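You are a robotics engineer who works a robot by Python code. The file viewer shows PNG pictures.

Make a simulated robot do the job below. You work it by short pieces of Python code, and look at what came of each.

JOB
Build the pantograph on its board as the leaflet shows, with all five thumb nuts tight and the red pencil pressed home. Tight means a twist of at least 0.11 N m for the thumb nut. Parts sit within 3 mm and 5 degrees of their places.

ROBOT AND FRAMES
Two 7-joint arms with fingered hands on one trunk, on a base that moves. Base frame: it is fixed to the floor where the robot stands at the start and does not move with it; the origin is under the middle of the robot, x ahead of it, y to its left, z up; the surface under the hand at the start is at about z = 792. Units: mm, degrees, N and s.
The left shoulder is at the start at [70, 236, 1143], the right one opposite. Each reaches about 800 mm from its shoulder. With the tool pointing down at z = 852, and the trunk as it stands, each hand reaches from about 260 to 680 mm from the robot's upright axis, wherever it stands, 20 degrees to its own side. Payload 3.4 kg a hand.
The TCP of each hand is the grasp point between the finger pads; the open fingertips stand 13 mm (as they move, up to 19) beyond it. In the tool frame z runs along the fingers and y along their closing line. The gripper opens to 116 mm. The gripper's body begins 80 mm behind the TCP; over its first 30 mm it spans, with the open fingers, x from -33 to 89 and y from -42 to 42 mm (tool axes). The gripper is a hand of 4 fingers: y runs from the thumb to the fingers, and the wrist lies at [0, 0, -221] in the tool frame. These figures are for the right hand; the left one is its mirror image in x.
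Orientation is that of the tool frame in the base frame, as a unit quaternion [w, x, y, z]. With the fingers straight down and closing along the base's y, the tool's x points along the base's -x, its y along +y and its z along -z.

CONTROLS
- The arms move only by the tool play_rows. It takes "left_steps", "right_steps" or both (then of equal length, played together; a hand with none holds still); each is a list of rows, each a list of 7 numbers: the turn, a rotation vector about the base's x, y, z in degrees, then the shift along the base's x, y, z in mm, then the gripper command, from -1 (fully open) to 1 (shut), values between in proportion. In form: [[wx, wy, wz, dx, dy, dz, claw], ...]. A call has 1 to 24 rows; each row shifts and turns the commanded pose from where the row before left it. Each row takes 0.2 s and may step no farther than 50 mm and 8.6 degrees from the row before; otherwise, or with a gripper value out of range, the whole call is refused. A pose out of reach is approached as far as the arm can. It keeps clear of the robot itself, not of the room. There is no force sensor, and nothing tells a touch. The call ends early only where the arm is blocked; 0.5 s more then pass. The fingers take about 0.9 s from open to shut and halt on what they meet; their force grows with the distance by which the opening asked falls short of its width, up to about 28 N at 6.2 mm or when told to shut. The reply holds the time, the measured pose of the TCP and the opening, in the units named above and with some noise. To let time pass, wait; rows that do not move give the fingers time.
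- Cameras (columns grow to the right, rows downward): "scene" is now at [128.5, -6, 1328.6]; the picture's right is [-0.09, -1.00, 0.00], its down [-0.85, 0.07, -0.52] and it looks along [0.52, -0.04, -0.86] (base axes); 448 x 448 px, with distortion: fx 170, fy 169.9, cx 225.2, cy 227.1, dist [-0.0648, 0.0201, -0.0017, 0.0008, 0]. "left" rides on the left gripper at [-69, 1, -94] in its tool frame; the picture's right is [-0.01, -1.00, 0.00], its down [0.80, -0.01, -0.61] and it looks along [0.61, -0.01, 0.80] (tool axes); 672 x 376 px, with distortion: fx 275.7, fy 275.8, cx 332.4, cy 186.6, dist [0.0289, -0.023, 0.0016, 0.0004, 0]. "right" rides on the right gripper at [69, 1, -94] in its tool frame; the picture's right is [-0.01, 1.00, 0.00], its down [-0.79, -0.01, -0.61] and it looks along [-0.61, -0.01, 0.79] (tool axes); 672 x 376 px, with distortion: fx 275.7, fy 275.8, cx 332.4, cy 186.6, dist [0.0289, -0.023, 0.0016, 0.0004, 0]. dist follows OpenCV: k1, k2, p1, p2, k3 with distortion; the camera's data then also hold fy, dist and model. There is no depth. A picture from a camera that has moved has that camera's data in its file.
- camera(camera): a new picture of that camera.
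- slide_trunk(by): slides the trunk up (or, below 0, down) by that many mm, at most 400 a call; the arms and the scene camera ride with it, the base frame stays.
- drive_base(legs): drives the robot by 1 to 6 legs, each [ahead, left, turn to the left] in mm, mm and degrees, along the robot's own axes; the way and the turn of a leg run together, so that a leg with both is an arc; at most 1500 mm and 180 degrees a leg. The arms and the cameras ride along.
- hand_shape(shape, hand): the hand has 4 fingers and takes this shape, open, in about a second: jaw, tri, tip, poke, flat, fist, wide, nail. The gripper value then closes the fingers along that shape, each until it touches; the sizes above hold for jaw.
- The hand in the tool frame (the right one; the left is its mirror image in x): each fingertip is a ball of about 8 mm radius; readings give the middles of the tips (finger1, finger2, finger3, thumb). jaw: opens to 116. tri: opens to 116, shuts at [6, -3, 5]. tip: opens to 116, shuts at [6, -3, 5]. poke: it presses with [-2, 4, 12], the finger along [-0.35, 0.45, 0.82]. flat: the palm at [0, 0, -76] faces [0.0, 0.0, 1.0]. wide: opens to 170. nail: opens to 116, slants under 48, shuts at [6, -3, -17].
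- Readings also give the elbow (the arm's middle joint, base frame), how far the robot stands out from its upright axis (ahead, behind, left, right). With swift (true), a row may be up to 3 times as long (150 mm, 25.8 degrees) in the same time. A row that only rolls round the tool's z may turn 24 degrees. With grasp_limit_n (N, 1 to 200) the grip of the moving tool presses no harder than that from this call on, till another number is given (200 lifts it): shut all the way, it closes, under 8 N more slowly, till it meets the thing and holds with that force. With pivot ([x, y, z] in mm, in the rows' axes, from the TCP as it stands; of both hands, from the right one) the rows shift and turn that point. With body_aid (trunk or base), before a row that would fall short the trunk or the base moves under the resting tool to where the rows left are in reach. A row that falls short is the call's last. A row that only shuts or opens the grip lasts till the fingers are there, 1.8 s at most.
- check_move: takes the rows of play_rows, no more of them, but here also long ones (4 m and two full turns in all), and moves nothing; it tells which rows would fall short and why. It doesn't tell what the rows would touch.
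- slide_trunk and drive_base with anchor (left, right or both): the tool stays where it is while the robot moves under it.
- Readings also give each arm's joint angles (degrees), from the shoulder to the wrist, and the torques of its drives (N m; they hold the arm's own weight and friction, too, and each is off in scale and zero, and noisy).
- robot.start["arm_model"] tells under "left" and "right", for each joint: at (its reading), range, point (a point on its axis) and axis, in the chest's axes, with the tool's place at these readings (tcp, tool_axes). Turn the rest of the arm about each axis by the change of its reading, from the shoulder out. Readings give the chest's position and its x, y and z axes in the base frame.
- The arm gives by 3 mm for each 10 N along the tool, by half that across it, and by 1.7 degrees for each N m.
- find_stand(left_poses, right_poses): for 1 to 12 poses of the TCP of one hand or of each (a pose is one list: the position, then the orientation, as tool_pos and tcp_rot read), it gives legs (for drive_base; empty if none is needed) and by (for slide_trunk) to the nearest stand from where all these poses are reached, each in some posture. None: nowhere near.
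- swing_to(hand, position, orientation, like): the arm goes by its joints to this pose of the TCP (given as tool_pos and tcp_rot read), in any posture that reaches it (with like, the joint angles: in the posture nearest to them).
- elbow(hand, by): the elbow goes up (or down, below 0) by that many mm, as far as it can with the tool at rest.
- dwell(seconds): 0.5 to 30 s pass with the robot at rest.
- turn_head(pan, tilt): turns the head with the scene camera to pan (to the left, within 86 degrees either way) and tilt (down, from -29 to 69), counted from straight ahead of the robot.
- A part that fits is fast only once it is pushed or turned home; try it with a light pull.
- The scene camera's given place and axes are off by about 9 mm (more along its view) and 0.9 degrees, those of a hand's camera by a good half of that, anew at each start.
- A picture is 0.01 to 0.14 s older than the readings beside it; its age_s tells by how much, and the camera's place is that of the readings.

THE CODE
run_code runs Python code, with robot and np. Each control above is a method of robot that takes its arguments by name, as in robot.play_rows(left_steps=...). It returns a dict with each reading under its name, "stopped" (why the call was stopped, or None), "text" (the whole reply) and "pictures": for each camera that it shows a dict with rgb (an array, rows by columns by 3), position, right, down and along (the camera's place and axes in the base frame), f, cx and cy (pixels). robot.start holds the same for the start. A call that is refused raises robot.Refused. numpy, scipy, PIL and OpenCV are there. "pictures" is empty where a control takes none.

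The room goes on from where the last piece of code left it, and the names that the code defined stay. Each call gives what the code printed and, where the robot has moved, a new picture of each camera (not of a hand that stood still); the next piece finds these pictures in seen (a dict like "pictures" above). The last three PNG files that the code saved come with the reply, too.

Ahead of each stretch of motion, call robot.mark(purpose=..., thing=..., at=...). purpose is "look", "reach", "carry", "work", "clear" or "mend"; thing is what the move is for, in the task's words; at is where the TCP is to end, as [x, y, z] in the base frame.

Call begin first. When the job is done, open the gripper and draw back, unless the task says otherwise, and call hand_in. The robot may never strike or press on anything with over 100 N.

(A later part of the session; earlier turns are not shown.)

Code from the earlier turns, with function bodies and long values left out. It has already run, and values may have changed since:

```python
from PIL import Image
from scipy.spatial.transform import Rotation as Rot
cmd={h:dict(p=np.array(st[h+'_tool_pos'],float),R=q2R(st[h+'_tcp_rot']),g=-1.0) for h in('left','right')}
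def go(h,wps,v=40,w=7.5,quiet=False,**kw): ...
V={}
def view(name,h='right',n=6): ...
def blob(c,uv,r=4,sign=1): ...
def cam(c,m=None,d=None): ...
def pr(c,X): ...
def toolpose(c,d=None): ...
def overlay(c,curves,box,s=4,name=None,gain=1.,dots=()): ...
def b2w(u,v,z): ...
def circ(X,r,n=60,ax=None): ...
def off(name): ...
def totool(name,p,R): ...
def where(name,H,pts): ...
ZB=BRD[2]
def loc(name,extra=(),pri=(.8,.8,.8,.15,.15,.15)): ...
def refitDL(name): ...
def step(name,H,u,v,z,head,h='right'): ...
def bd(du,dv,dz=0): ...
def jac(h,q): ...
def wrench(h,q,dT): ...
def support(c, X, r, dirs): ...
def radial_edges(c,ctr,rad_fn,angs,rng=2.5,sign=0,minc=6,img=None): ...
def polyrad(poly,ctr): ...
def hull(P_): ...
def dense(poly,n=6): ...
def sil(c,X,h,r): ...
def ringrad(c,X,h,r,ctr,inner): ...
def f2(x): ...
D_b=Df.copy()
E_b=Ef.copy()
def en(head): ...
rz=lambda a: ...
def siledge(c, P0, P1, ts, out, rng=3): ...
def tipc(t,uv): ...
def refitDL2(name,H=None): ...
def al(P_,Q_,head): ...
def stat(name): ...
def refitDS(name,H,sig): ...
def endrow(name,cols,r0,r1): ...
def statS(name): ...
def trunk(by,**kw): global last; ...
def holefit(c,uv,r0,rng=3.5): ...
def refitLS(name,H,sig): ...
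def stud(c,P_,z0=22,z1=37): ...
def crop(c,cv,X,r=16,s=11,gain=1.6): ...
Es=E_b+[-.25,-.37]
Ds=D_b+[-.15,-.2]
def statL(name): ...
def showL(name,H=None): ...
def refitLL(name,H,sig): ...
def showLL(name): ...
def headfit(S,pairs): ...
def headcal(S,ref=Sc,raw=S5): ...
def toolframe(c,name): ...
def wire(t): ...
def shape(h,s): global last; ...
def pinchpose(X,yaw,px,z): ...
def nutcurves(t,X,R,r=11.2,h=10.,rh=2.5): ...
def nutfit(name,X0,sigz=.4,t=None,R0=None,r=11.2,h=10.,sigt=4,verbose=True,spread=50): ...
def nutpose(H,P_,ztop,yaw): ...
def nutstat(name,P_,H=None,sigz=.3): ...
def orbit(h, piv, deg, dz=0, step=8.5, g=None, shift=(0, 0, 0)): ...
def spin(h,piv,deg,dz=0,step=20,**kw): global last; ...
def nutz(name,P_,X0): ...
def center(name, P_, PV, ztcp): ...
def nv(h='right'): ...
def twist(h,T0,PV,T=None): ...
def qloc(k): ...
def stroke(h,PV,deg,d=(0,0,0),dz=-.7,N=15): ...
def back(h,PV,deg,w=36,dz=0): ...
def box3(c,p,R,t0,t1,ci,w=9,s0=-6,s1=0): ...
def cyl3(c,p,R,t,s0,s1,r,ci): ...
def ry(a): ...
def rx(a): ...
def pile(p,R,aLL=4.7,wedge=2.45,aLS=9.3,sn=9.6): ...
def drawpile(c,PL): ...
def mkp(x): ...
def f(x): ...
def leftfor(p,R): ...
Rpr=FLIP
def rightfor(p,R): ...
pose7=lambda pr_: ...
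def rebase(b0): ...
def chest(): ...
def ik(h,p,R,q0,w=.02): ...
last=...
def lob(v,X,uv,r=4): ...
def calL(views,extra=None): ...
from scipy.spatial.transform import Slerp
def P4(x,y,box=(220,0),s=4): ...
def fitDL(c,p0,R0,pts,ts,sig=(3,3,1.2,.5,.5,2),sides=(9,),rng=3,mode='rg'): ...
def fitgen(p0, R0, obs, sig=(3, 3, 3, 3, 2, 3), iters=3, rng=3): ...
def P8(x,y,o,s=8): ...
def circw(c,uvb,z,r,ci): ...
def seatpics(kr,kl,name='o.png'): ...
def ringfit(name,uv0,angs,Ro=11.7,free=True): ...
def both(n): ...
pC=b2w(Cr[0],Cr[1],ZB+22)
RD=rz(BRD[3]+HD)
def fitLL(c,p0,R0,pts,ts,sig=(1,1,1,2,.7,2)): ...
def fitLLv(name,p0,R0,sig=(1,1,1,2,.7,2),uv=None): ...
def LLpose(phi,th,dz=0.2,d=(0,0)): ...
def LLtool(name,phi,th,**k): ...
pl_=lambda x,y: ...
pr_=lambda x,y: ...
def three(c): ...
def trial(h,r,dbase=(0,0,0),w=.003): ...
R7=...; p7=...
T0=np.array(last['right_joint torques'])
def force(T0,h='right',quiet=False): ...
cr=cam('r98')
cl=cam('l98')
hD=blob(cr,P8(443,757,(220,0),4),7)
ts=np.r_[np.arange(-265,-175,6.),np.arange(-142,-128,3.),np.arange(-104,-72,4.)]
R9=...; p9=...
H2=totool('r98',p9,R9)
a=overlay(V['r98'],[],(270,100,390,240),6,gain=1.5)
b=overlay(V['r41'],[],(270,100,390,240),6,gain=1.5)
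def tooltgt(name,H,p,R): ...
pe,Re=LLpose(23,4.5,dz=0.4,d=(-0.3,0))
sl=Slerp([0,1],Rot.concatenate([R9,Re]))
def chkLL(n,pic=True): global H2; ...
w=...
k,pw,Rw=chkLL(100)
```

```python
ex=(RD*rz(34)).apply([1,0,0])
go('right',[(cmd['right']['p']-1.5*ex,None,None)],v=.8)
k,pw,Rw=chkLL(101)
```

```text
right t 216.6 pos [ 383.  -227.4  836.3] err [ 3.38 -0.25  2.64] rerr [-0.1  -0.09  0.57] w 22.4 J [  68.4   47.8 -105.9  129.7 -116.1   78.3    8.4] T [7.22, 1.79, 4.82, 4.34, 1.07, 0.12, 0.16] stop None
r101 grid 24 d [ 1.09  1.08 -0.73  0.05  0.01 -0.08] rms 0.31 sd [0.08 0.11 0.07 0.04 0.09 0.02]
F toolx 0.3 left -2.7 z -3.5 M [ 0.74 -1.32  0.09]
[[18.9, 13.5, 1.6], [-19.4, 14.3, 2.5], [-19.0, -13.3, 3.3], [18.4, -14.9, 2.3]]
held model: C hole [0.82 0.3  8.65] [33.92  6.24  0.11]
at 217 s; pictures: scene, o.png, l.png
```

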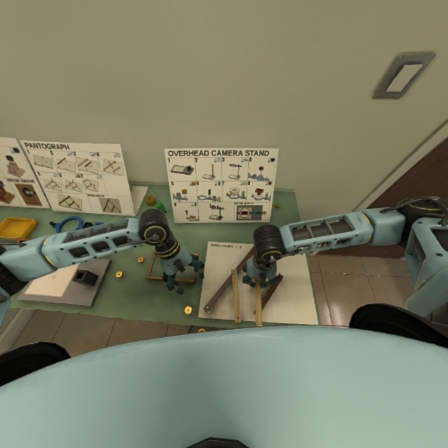

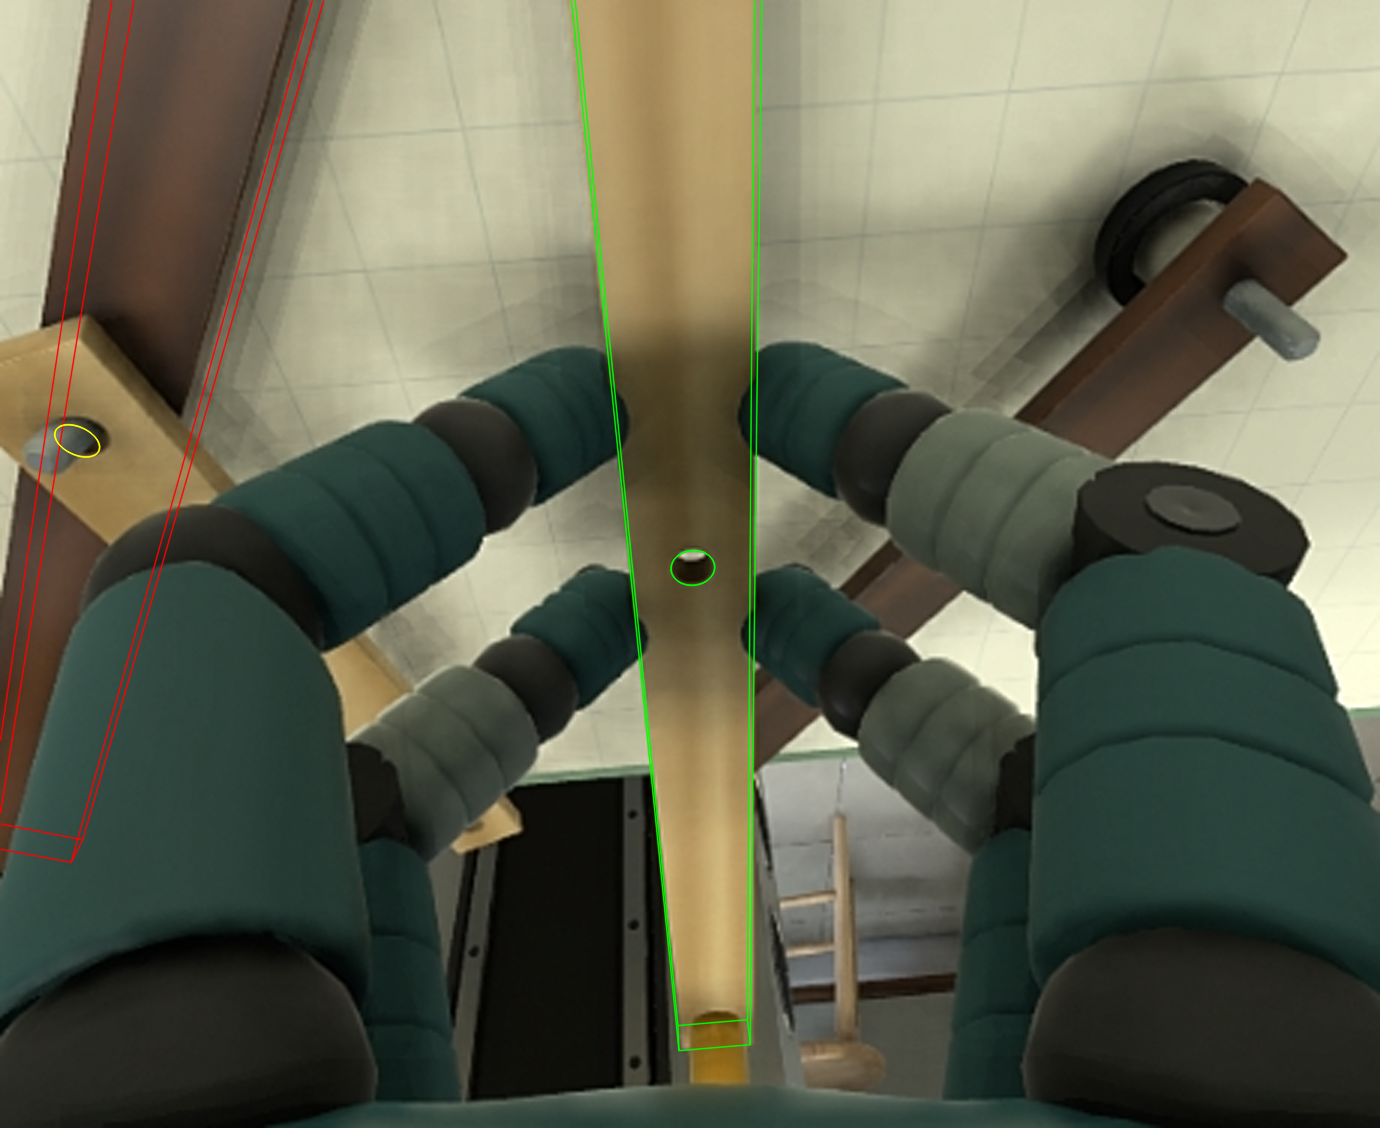

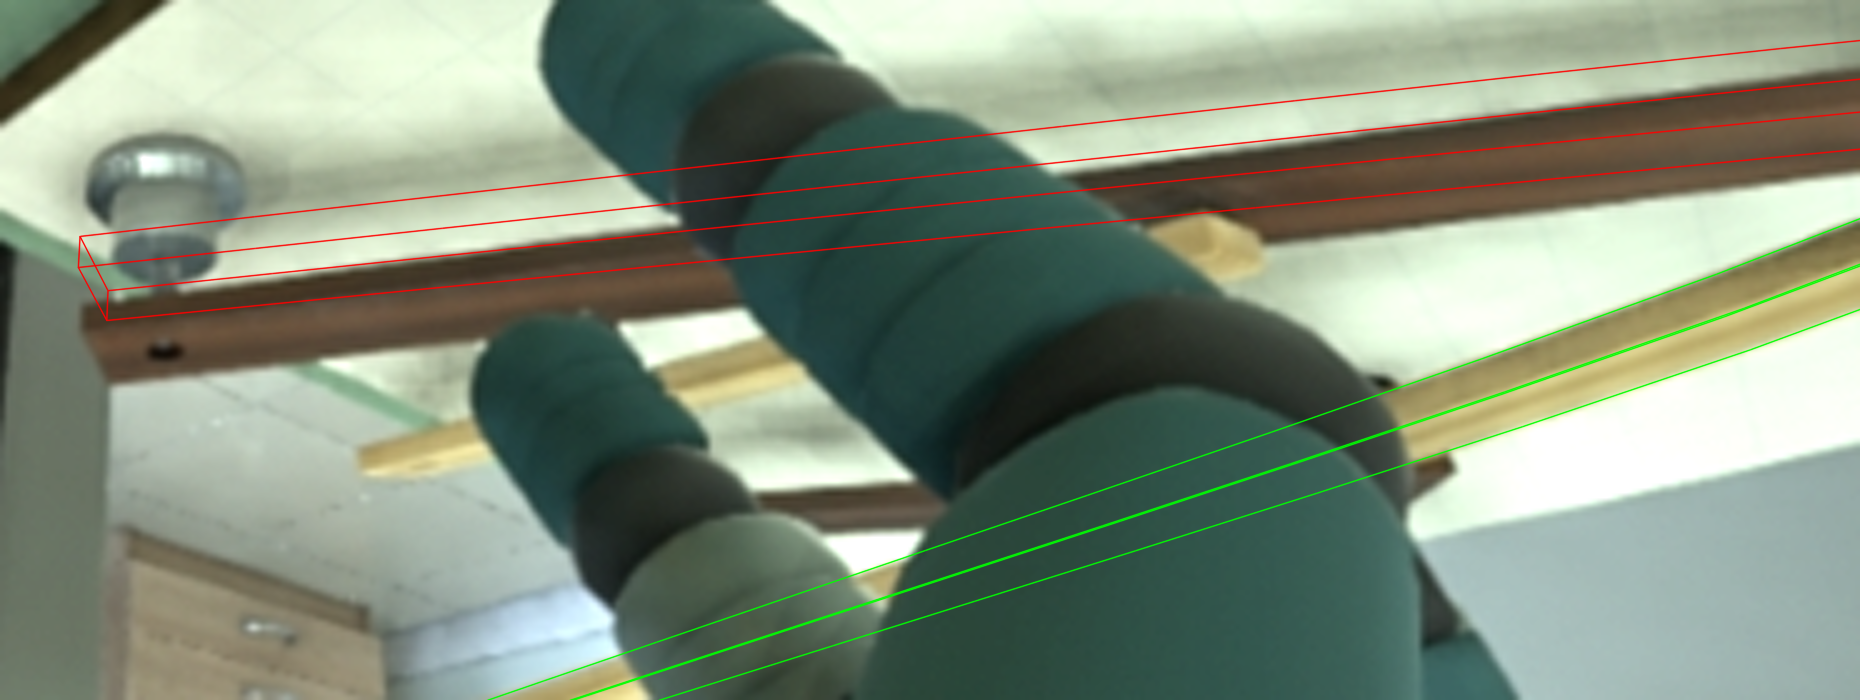

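```python
cr=cam('r101');cl=cam('l101')
hA=blob(cl,P8(165,351,(300,130),5),4)
pD,RDt=fitgen(pC+RD.apply([0,0,1.5]),RD*ry(2)*rx(-3),[(cr,[([-140,0,16],P8(43,458,(100,0),3),.7)],[(8.94,0,np.r_[np.arange(-120,-70,4.),np.arange(-260,-175,8.)],.6),(-8.94,-6,np.arange(-125,-75,4.),.6)]),
  (cl,[([-280,0,0],hA,.4),([-292,8.94,-6],P8(83,311,(300,130),5),1)],[(8.94,-6,np.r_[np.arange(-268,-200,6.),np.arange(-150,-60,6.)],.6),(-8.94,0,np.r_[np.arange(-120,-60,6.),np.arange(-285,-250,6.)],.6)])],sig=(2,3,3,5,2,1))
print('DL',RD.inv().apply(pD-pC),(RD.inv()*RDt).as_euler('ZYX',degrees=True),'foot',RD.inv().apply(pD+RDt.apply([0,0,-22])-pC),'A',RD.inv().apply(pD+RDt.apply([-280,0,-6])-pC))
print('LL in DL',RDt.inv().apply(pw-pD),RDt.inv().apply(Rw.apply([0,0,1]))*57.3)
overlay(cr,box3(cr,pD,RDt,-292,-60,0)+cyl3(cr,pD,RDt,-140,16,16,2.5,2),(60,0,360,376),3,'o.png',gain=1.5)
overlay(cl,box3(cl,pD,RDt,-292,-30,0),(300,130,672,270),5,'l.png',gain=1.5);
```

```text
pt [-140, 0, 16] [2.25 2.97]
 pt [-280, 0, 0] [0.53 0.08]
 pt [-292, 8.94, -6] [-0.28 -1.41]
 edge [-120.      8.94    0.  ] 18 -0.3 0.34
 edge [-125.     -8.94   -6.  ] 11 0.43 0.08
 edge [-268.      8.94   -6.  ] 27 -0.1 0.09
 edge [-120.     -8.94    0.  ] 16 0.05 0.13
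x [ 0.94 -0.17  0.99  2.91 -0.03  0.24] sd [0.39 0.38 0.17 0.63 0.06 0.05]
DL [0.79 0.54 2.49] [ 0.24  1.98 -0.09] foot [  0.03   0.51 -19.5 ] A [-279.25   -0.66    6.17]
LL in DL [-0.18 -0.25  6.16] [ 3.28  3.28 57.11]
at 217 s; pictures: o.png, l.png
```

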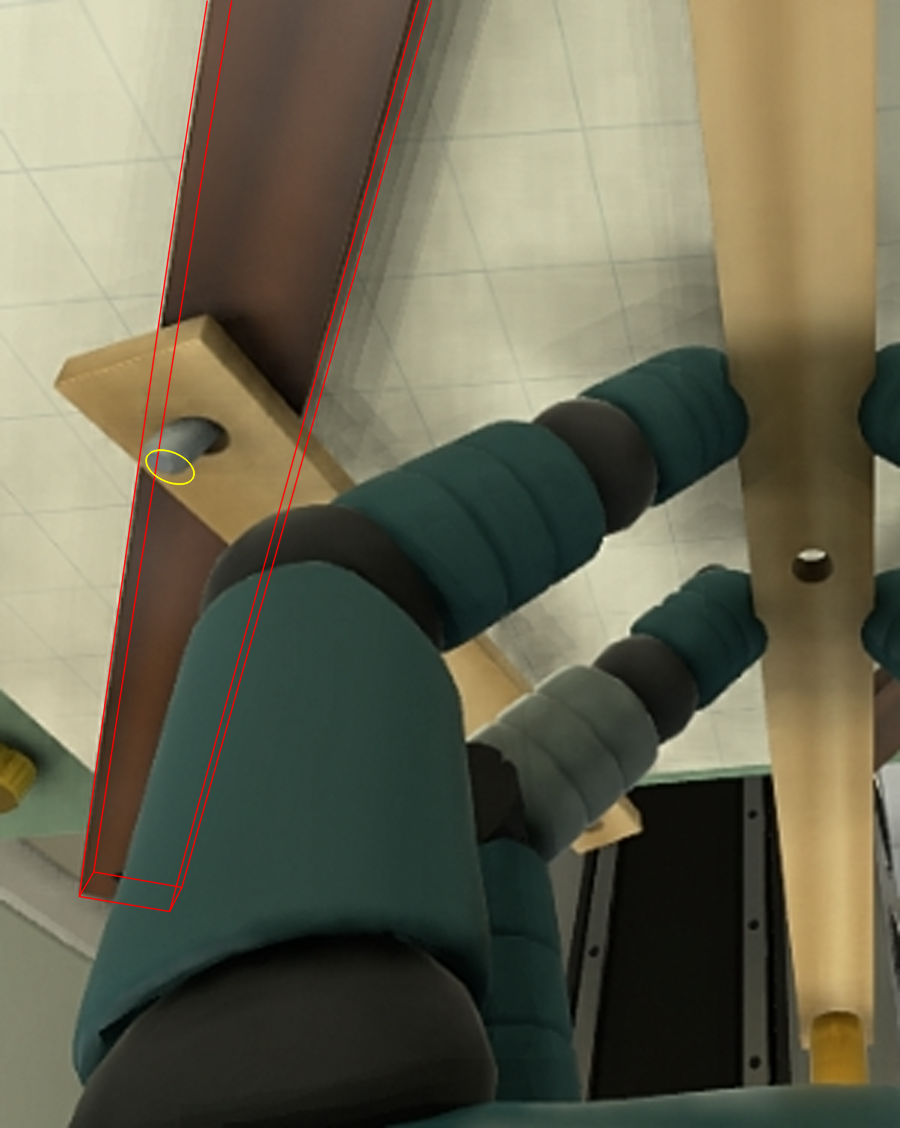

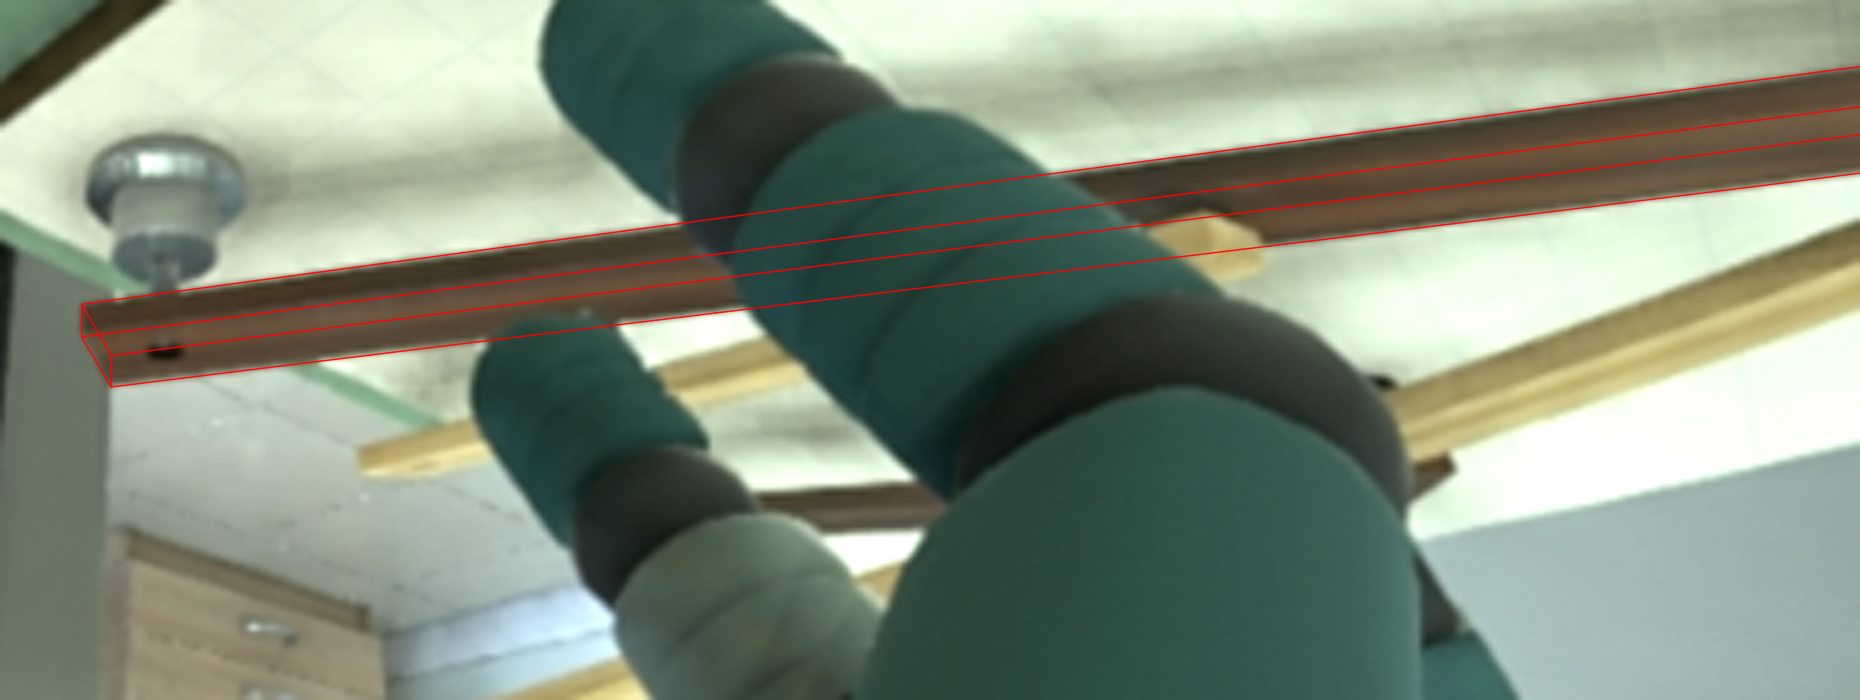

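```python
def LLp(phi,th,z,dx=0,dy=0):
    return pC+RD.apply([dx,dy,z]),RD*rz(phi)*ry(th)
w=[tooltgt(k,H2,*LLp(*a)) for a in[(36,5.4,8.1,.4,.2),(42,4.7,7.8,.1,.2),(50,5.0,8.2,0,.3),(57,5.4,8.6,0,.4)]]
go('right',w,v=5,w=2.5)
k,pw,Rw=chkLL(102)
```

```text
right t 219.5 pos [ 383.  -278.2  834.4] err [3.17 1.92 2.76] rerr [ 0.06 -0.13  0.15] w 22.1 J [  71.8   57.6 -111.2  133.9 -120.1   76.6  -18.2] T [6.62, 3.01, 3.37, 4.13, 1.7, 0.64, -0.04] stop None
r102 grid 27 d [ 0.47  0.61 -0.72  0.02 -0.01 -0.03] rms 0.29 sd [0.08 0.09 0.07 0.05 0.09 0.03]
F toolx 0.6 left 1.8 z -3.7 M [-0.   -2.01  0.06]
[[18.9, 13.5, 1.6], [-19.0, 13.0, 1.9], [-19.0, -13.3, 3.3], [19.6, -15.3, 1.7]]
held model: C hole [-0.65  0.37  9.08] [56.6   5.32  0.04]
at 220 s; pictures: scene, right, o.png, l.png
```

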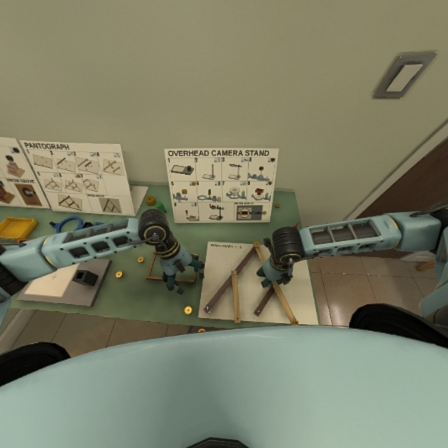

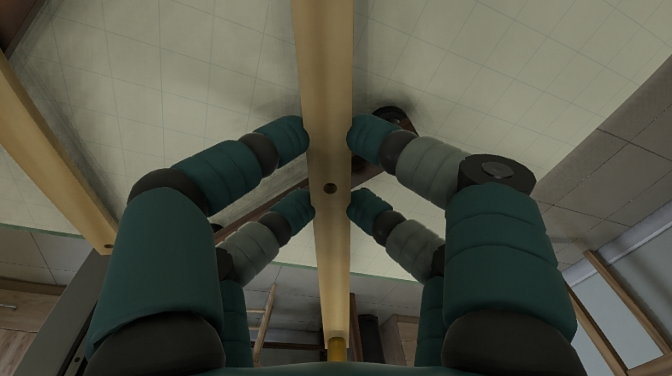

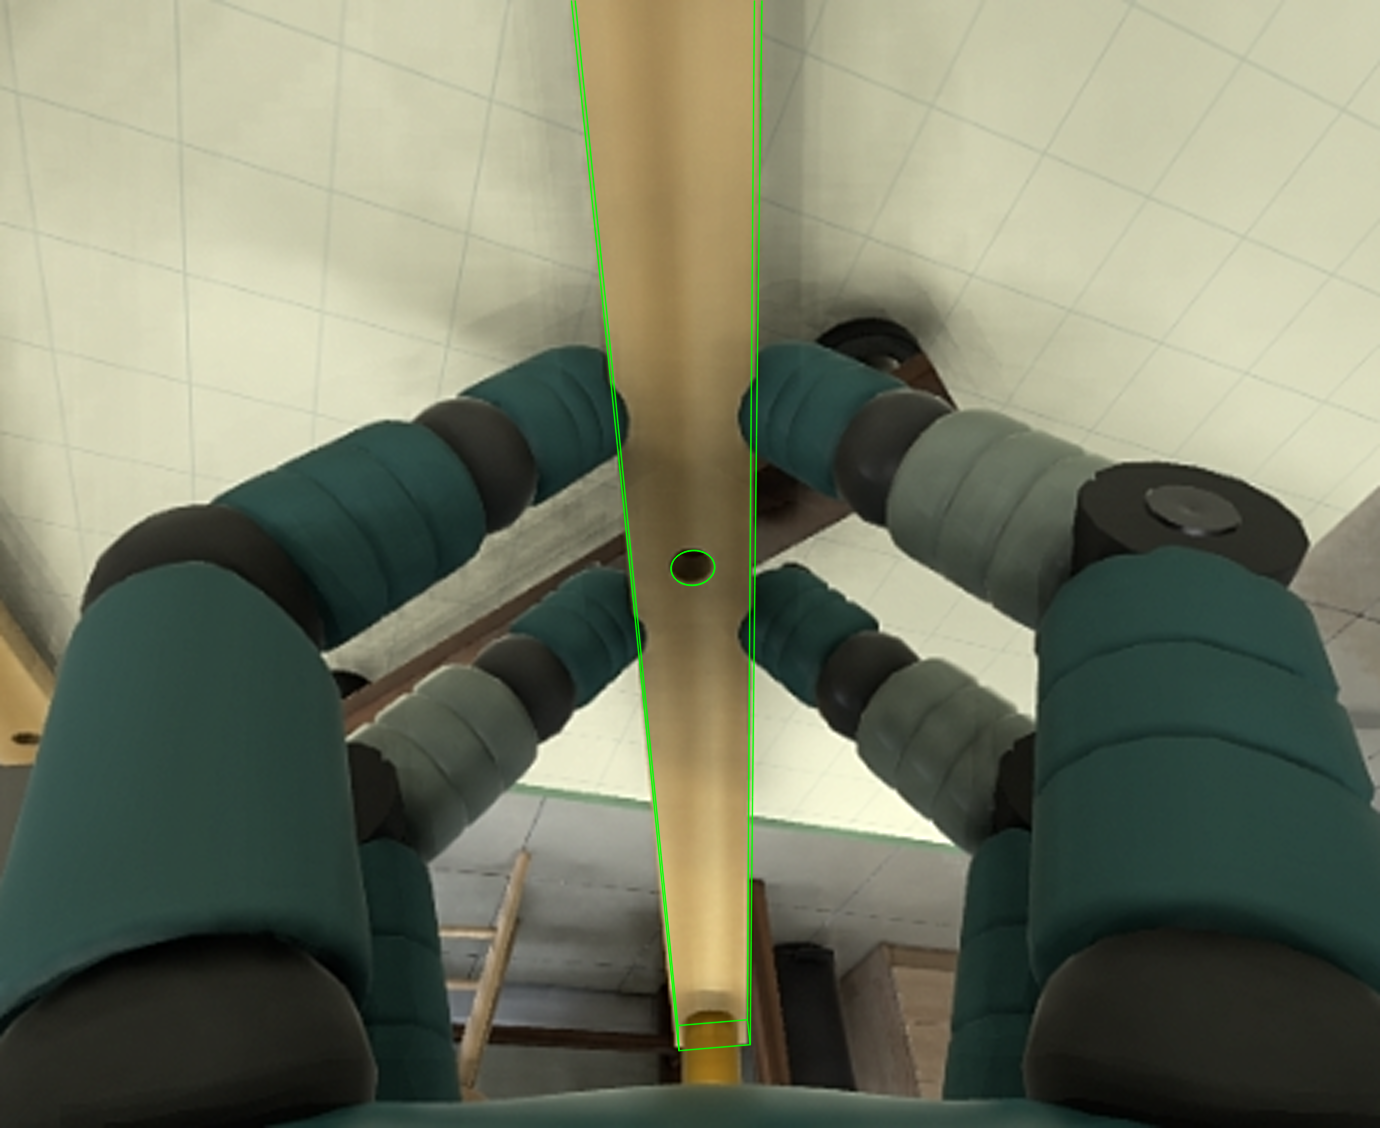

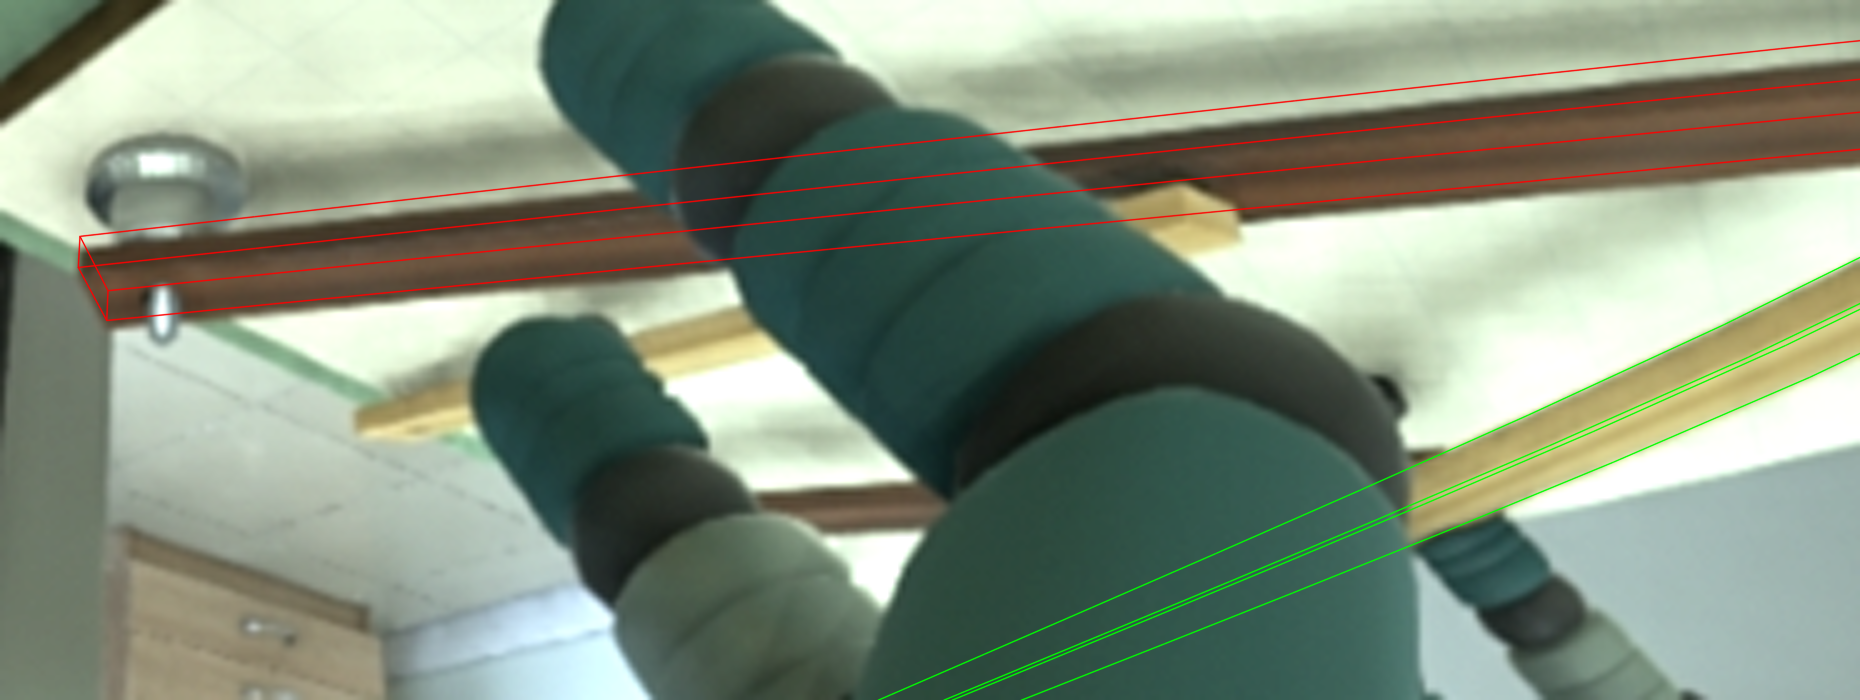

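```python
print(Ds,D_b,Es,E_b)
def refitH2(k,uvhole=None):
    global H2
    cr=cam(k);tp,tR=toolpose(V[k]);pw,Rw=tp+tR.apply(H2[0]),tR*H2[1]
    pts=[]
    if uvhole is not False:
        hD=holefit(cr,pr(cr,pw+Rw.apply([-140,0,0]))[0],6.5,2.5)[0];print(hD,pr(cr,pw+Rw.apply([-140,0,0]))[0]);pts=[([-140,0,0],hD,.3)]
    ts=np.r_[np.arange(-265,-175,6.),np.arange(-142,-128,3.),np.arange(-104,-72,4.)]
    p,R=fitgen(pw,Rw,[(cr,pts,[(8.94,0,ts,.6),(-8.94,0,ts,.6)])],sig=(.3,1,.3,.3,.15,.5))
    H2=totool(k,p,R);print('LL',RD.inv().apply(p-pC),(RD.inv()*R).as_euler('ZYX',degrees=True));return p,R
pw,Rw=refitH2('r102')
ims=[]
for kk in['r91','r94','r95','r99','r100','r101']:
    c=cam(kk);X=b2w(Ds[0],Ds[1],ZB+38);cv=[(pr(c,circ(b2w(Ds[0],Ds[1],z),r)),1) for z,r in((ZB+38,1.5),(ZB+22,2.5))]
    ims.append(crop(c,cv,X-[0,0,6],r=26,s=6))
Image.fromarray(np.vstack([np.hstack(ims[:3]),np.hstack(ims[3:])])).save('o.png')
```

```text
[ 136.57 -270.98] [ 136.72 -270.78] [  21.84 -190.7 ] [  22.09 -190.33]
[329.79 187.99] [330.46 188.89]
 pt [-140, 0, 0] [-0.03  0.14]
 edge [-265.      8.94    0.  ] 27 0.05 0.28
 edge [-265.     -8.94    0.  ] 28 -0.04 0.15
x [ 0.32 -0.02 -0.14 -0.   -0.02 -0.15] sd [0.27 0.12 0.28 0.3  0.12 0.04]
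LL [-0.4   0.58  8.93] [56.44  5.3   0.03]
at 220 s; pictures: o.png
```

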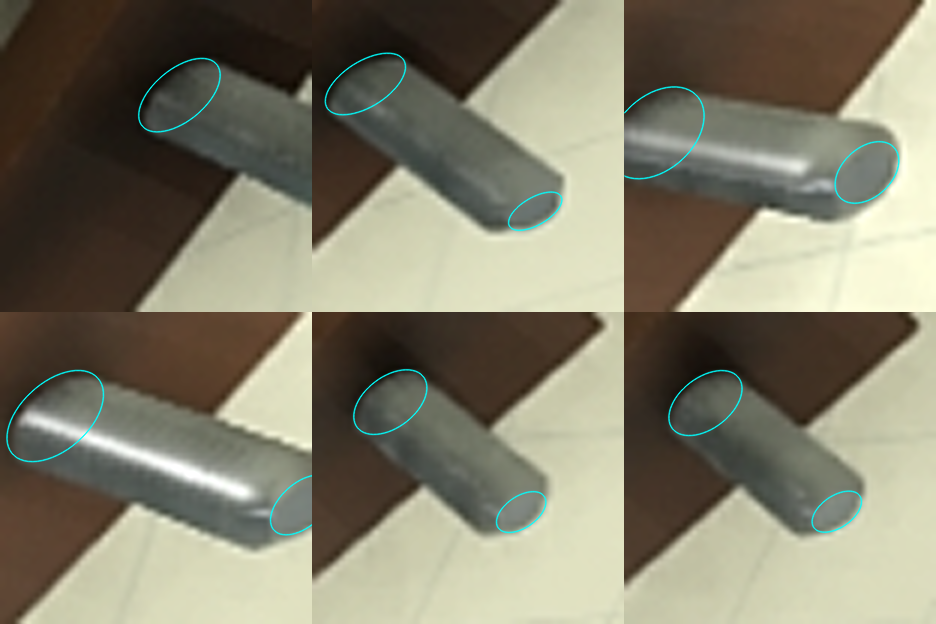

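```python
Dw=b2w(Ds[0],Ds[1],ZB+38);dD=RD.inv().apply(Dw-pC);phD=np.degrees(np.arctan2(-dD[1],-dD[0]));print(dD,phD,np.hypot(*dD[:2]))
k='r102'
w=[tooltgt(k,H2,*LLp(*a)) for a in[(59,5.85,9.0,-.2,.6),(63.3,5.9,9.0,-.1,.6)]]
go('right',w,v=4,w=2.0)
def chkD(n):
    k,pw,Rw=chkLL(n);X=pw+Rw.apply([-140,0,-6]);Rr=RD*rz(phD)
    print('hole bottom vs stud tip (toward C, left, up)',Rr.inv().apply(X-Dw));return k,pw,Rw,Rr.inv().apply(X-Dw)
k,pw,Rw,dd=chkD(103)
```

```text
[ -47.56 -131.58   16.  ] 70.12828637331042 139.9060202490288
right t 220.9 pos [ 387.3 -293.9  836.1] err [2.81 1.87 2.99] rerr [-0.18 -0.41  0.36] w 22.1 J [  73.2   60.2 -112.1  133.9 -119.7   76.4  -27.8] T [6.38, 3.49, 2.98, 4.43, 1.55, 0.79, -0.09] stop None
r103 grid 30 d [ 0.76  1.1  -0.76 -0.03 -0.02  0.  ] rms 0.29 sd [0.08 0.09 0.07 0.06 0.08 0.03]
F toolx 3.7 left 3.1 z -4.1 M [-0.42 -1.39  0.02]
[[18.9, 13.5, 1.6], [-19.0, 13.0, 1.9], [-19.0, -13.3, 3.3], [19.6, -15.3, 1.7]]
held model: C hole [-0.65  0.81  9.1 ] [63.49  5.78 -0.18]
hole bottom vs stud tip (toward C, left, up) [ 1.49 17.04  1.22]
at 221 s; pictures: scene, right, o.png, l.png
```

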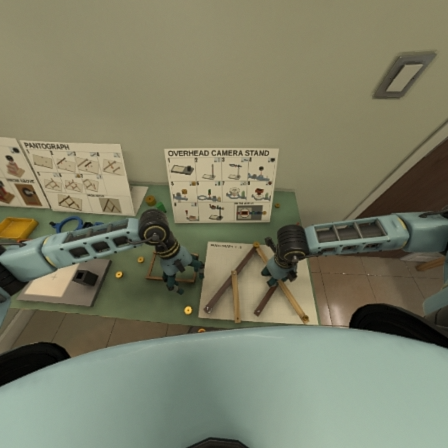

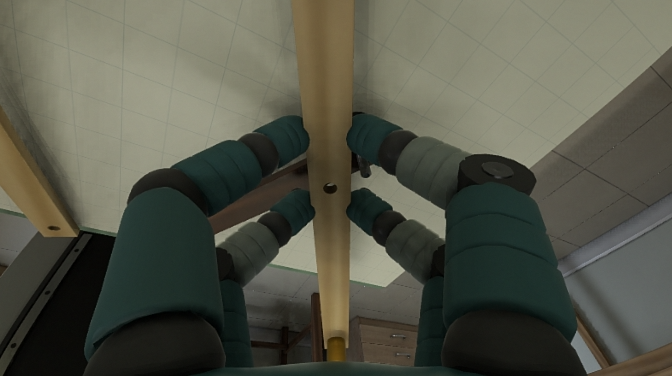

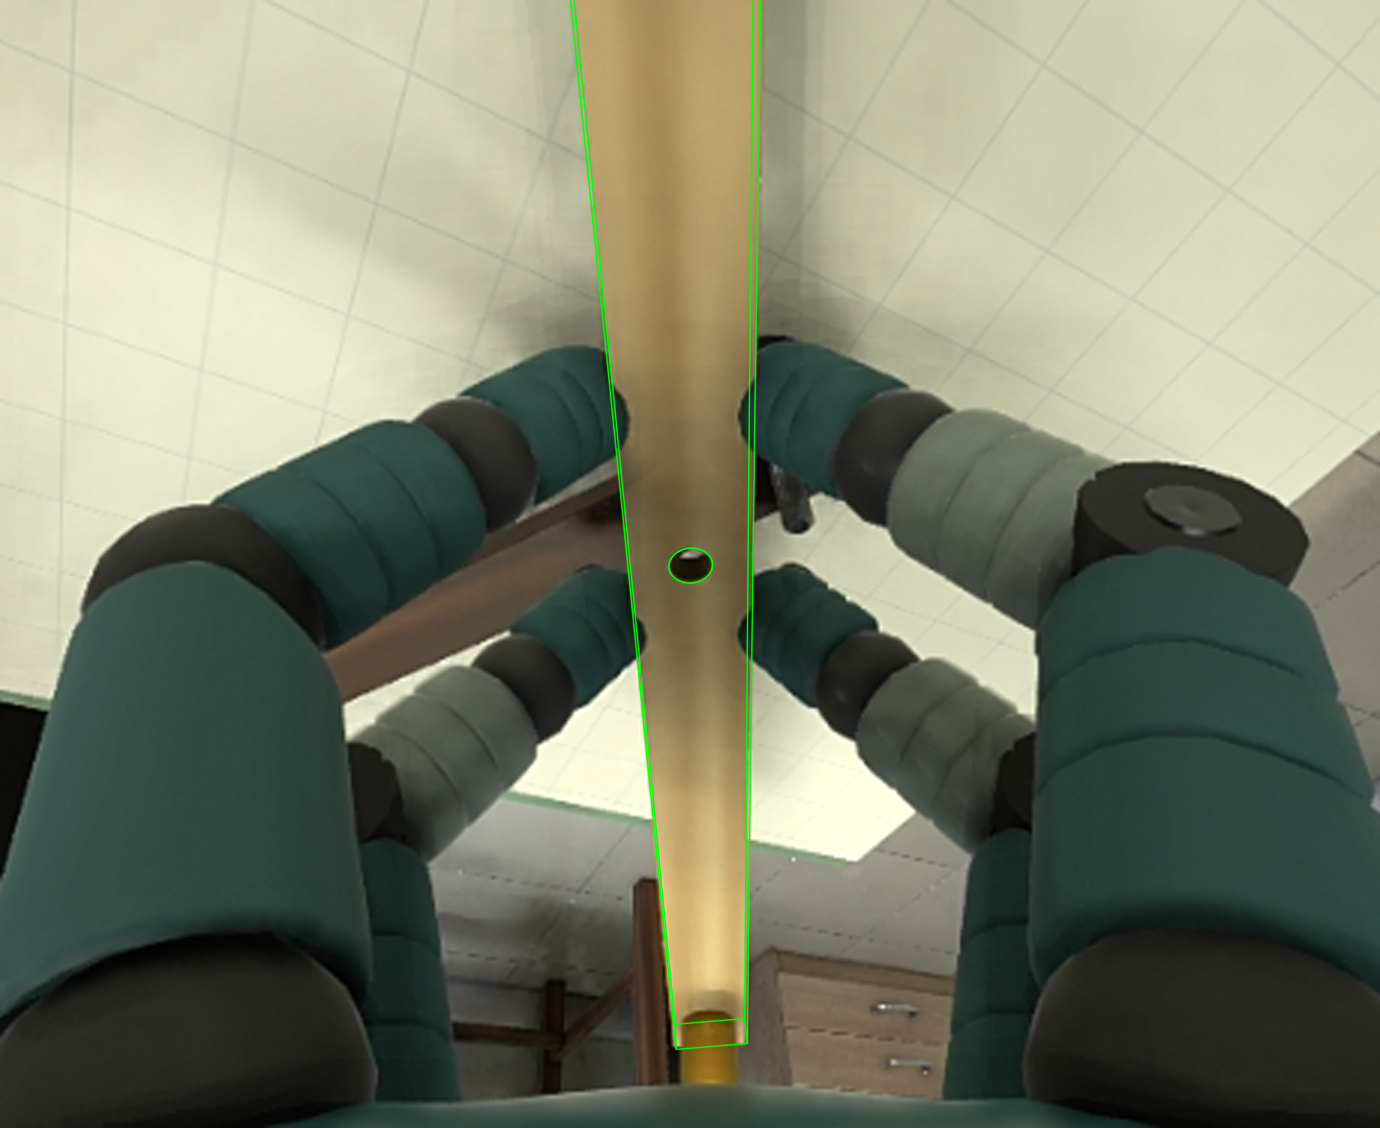

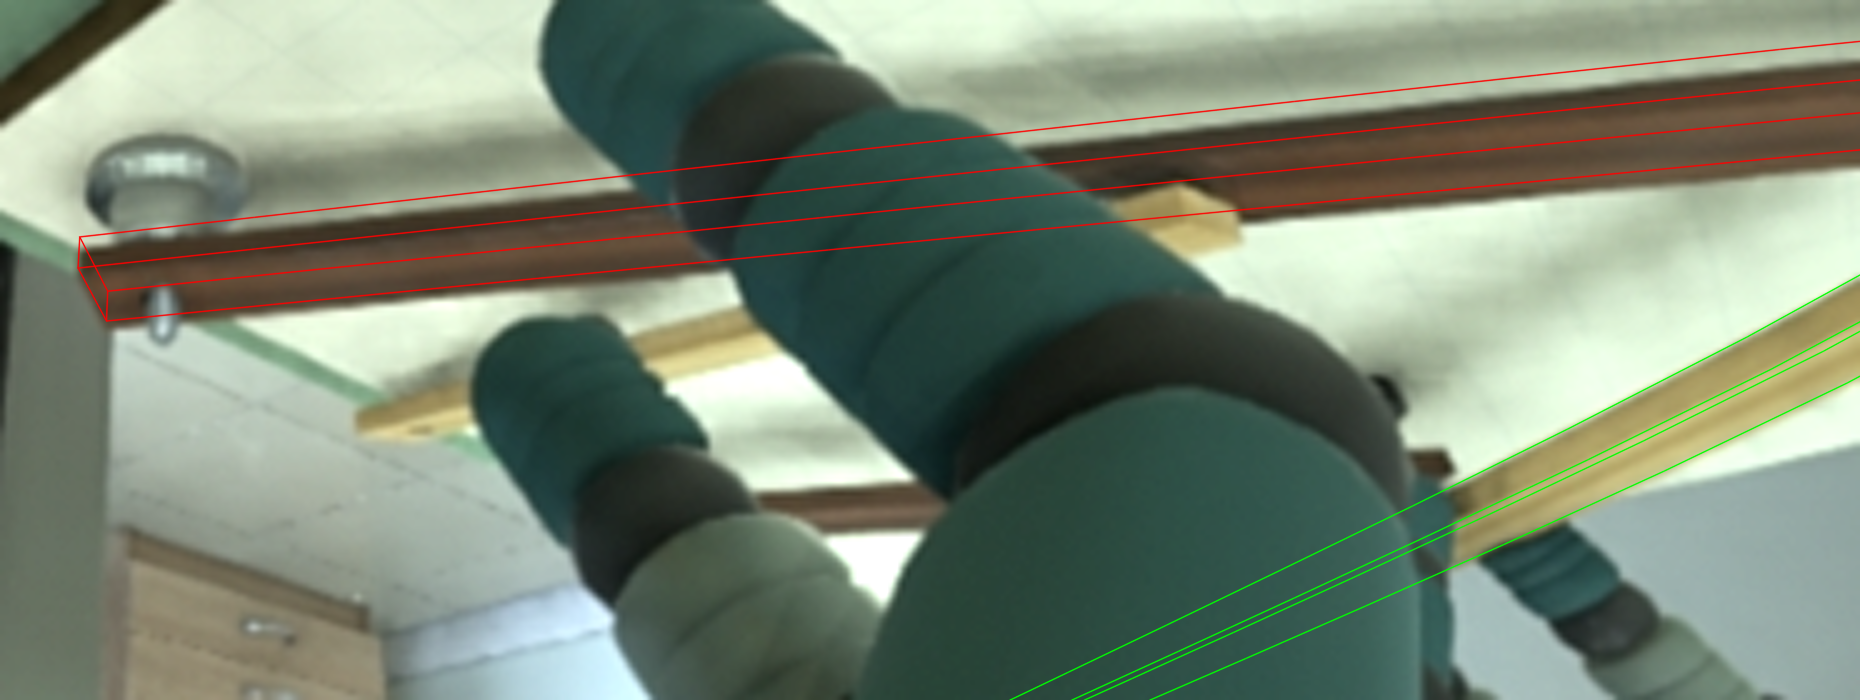

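```python
w=[tooltgt(k,H2,*LLp(*a)) for a in[(67,5.9,9.0,-.3,.6),(70.3,5.9,9.0,-.3,.5)]]
go('right',w,v=3,w=1.5)
k,pw,Rw,dd=chkD(104)
cr=cam(k)
a=crop(cr,[(pr(cr,circ(Dw,1.5)),1)]+cyl3(cr,pw,Rw,-140,-6,0,3.15,4),Dw+[0,0,4],r=22,s=14);b=crop(cr,[],Dw+[0,0,4],r=22,s=14,gain=2.5)
Image.fromarray(np.hstack([a,b])).save('o.png')
```

```text
right t 222.5 pos [ 393.7 -309.4  834. ] err [3.04 1.56 0.7 ] rerr [ 0.05 -0.28  0.07] w 21.7 J [  74.2   63.  -112.9  133.5 -119.6   75.3  -37.3] T [6.5, 3.92, 2.88, 3.81, 1.46, 1.08, -0.05] stop None
r104 grid 34 d [ 0.62  2.29  0.25 -0.06 -0.01 -0.04] rms 0.26 sd [0.07 0.09 0.06 0.06 0.07 0.02]
F toolx 3.8 left 3.9 z -3.9 M [-0.45 -1.56  0.07]
[[18.9, 13.5, 1.6], [-19.0, 13.0, 1.9], [-19.0, -13.3, 3.3], [19.2, -15.6, 2.5]]
held model: C hole [-0.42  0.29  8.2 ] [69.98  5.95  0.19]
hole bottom vs stud tip (toward C, left, up) [0.17 0.87 0.74]
at 223 s; pictures: scene, right, l.png, o.png
```

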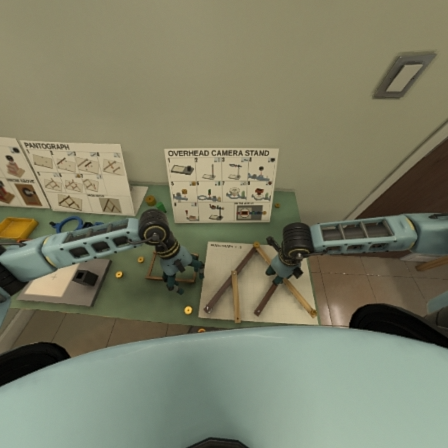

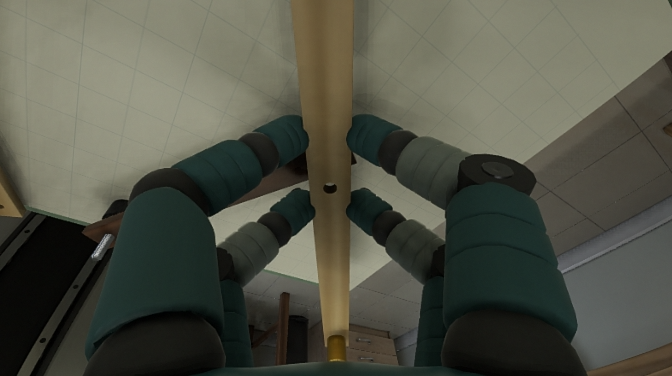

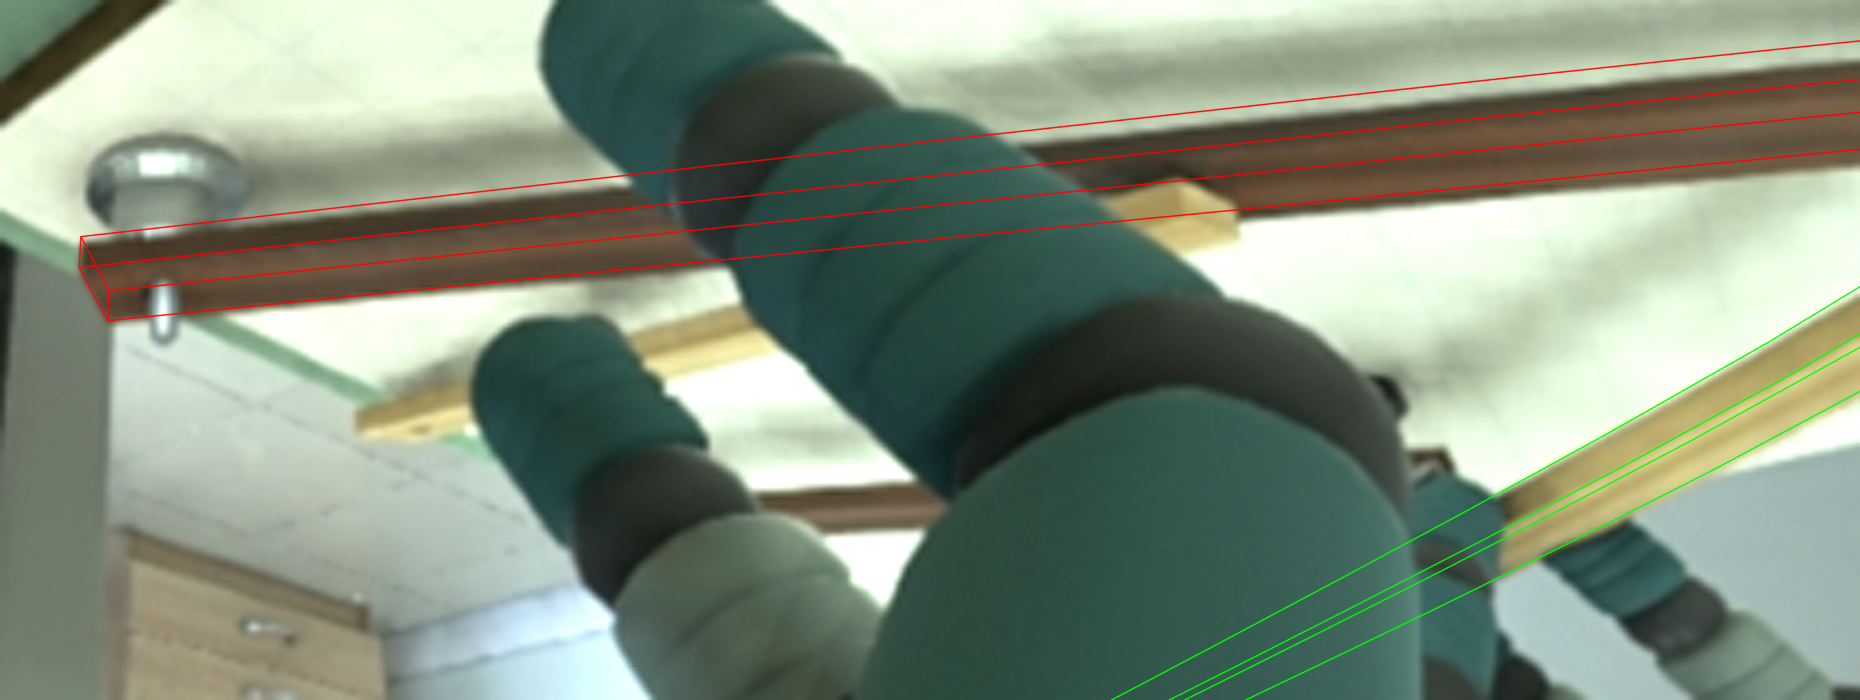

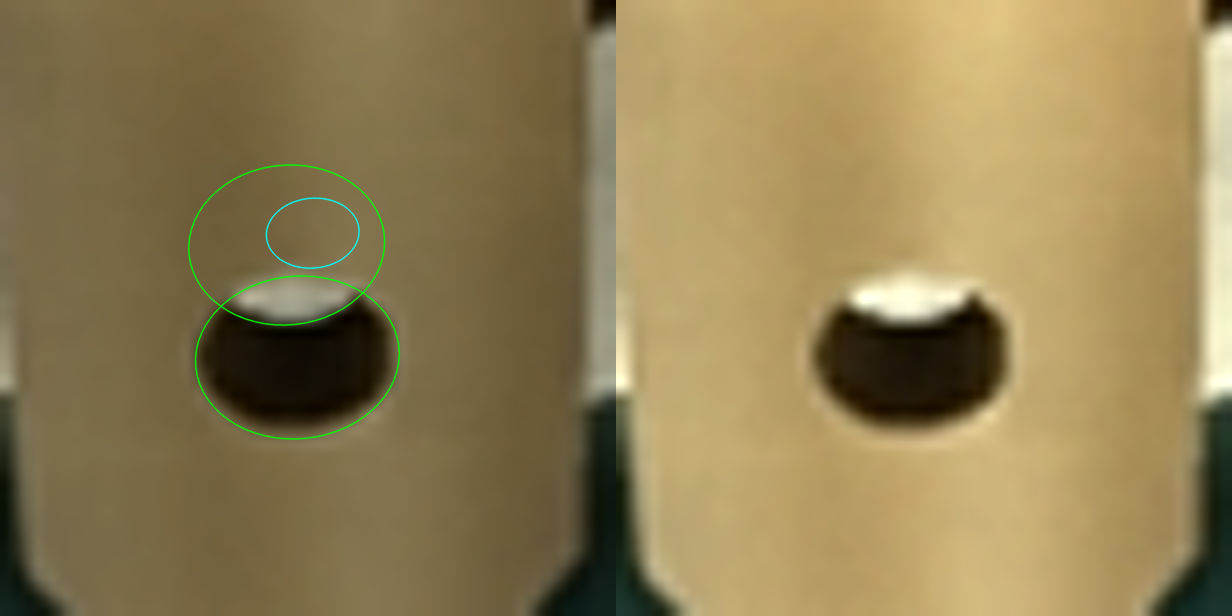

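```python
T1=np.array(last['right_joint torques'])
w=[tooltgt(k,H2,*LLp(*a)) for a in[(70.3,5.85,8.3,-.3,.3),(70.25,4.1,7.5,-.25,.2)]]
go('right',w,v=1.7,w=1.5)
k,pw,Rw,dd=chkD(105);force(T1,'right')
cr=cam(k)
a=crop(cr,[(pr(cr,circ(Dw,1.5)),1)]+cyl3(cr,pw,Rw,-140,-6,0,3.15,4),Dw+[0,0,2],r=22,s=14);b=crop(cr,[],Dw+[0,0,2],r=22,s=14,gain=2.5)
Image.fromarray(np.hstack([a,b])).save('o.png')
```

```text
right t 223.7 pos [ 394.2 -310.3  829.8] err [3.54 1.57 1.54] rerr [ 0.13 -0.12  0.3 ] w 21.7 J [  73.5   64.1 -113.4  134.  -122.4   73.8  -37.4] T [5.97, 3.87, 3.79, 3.0, 0.54, 0.57, 0.0] stop None
r105 grid 31 d [-0.14  1.05  0.97 -0.03 -0.   -0.1 ] rms 0.25 sd [0.07 0.08 0.06 0.06 0.07 0.03]
F toolx 2.4 left 3.7 z 0.5 M [-0.48 -0.85  0.04]
[[18.9, 13.5, 1.6], [-19.0, 13.0, 1.9], [-19.0, -13.3, 3.3], [19.2, -15.6, 2.5]]
held model: C hole [-0.13 -0.4   8.12] [70.5   4.23  0.16]
hole bottom vs stud tip (toward C, left, up) [-0.57 -0.9  -3.55]
F toolx -1.5 left -0.2 z 4.5 M [-0.05  0.75 -0.  ]
at 224 s; pictures: scene, right, l.png, o.png
```

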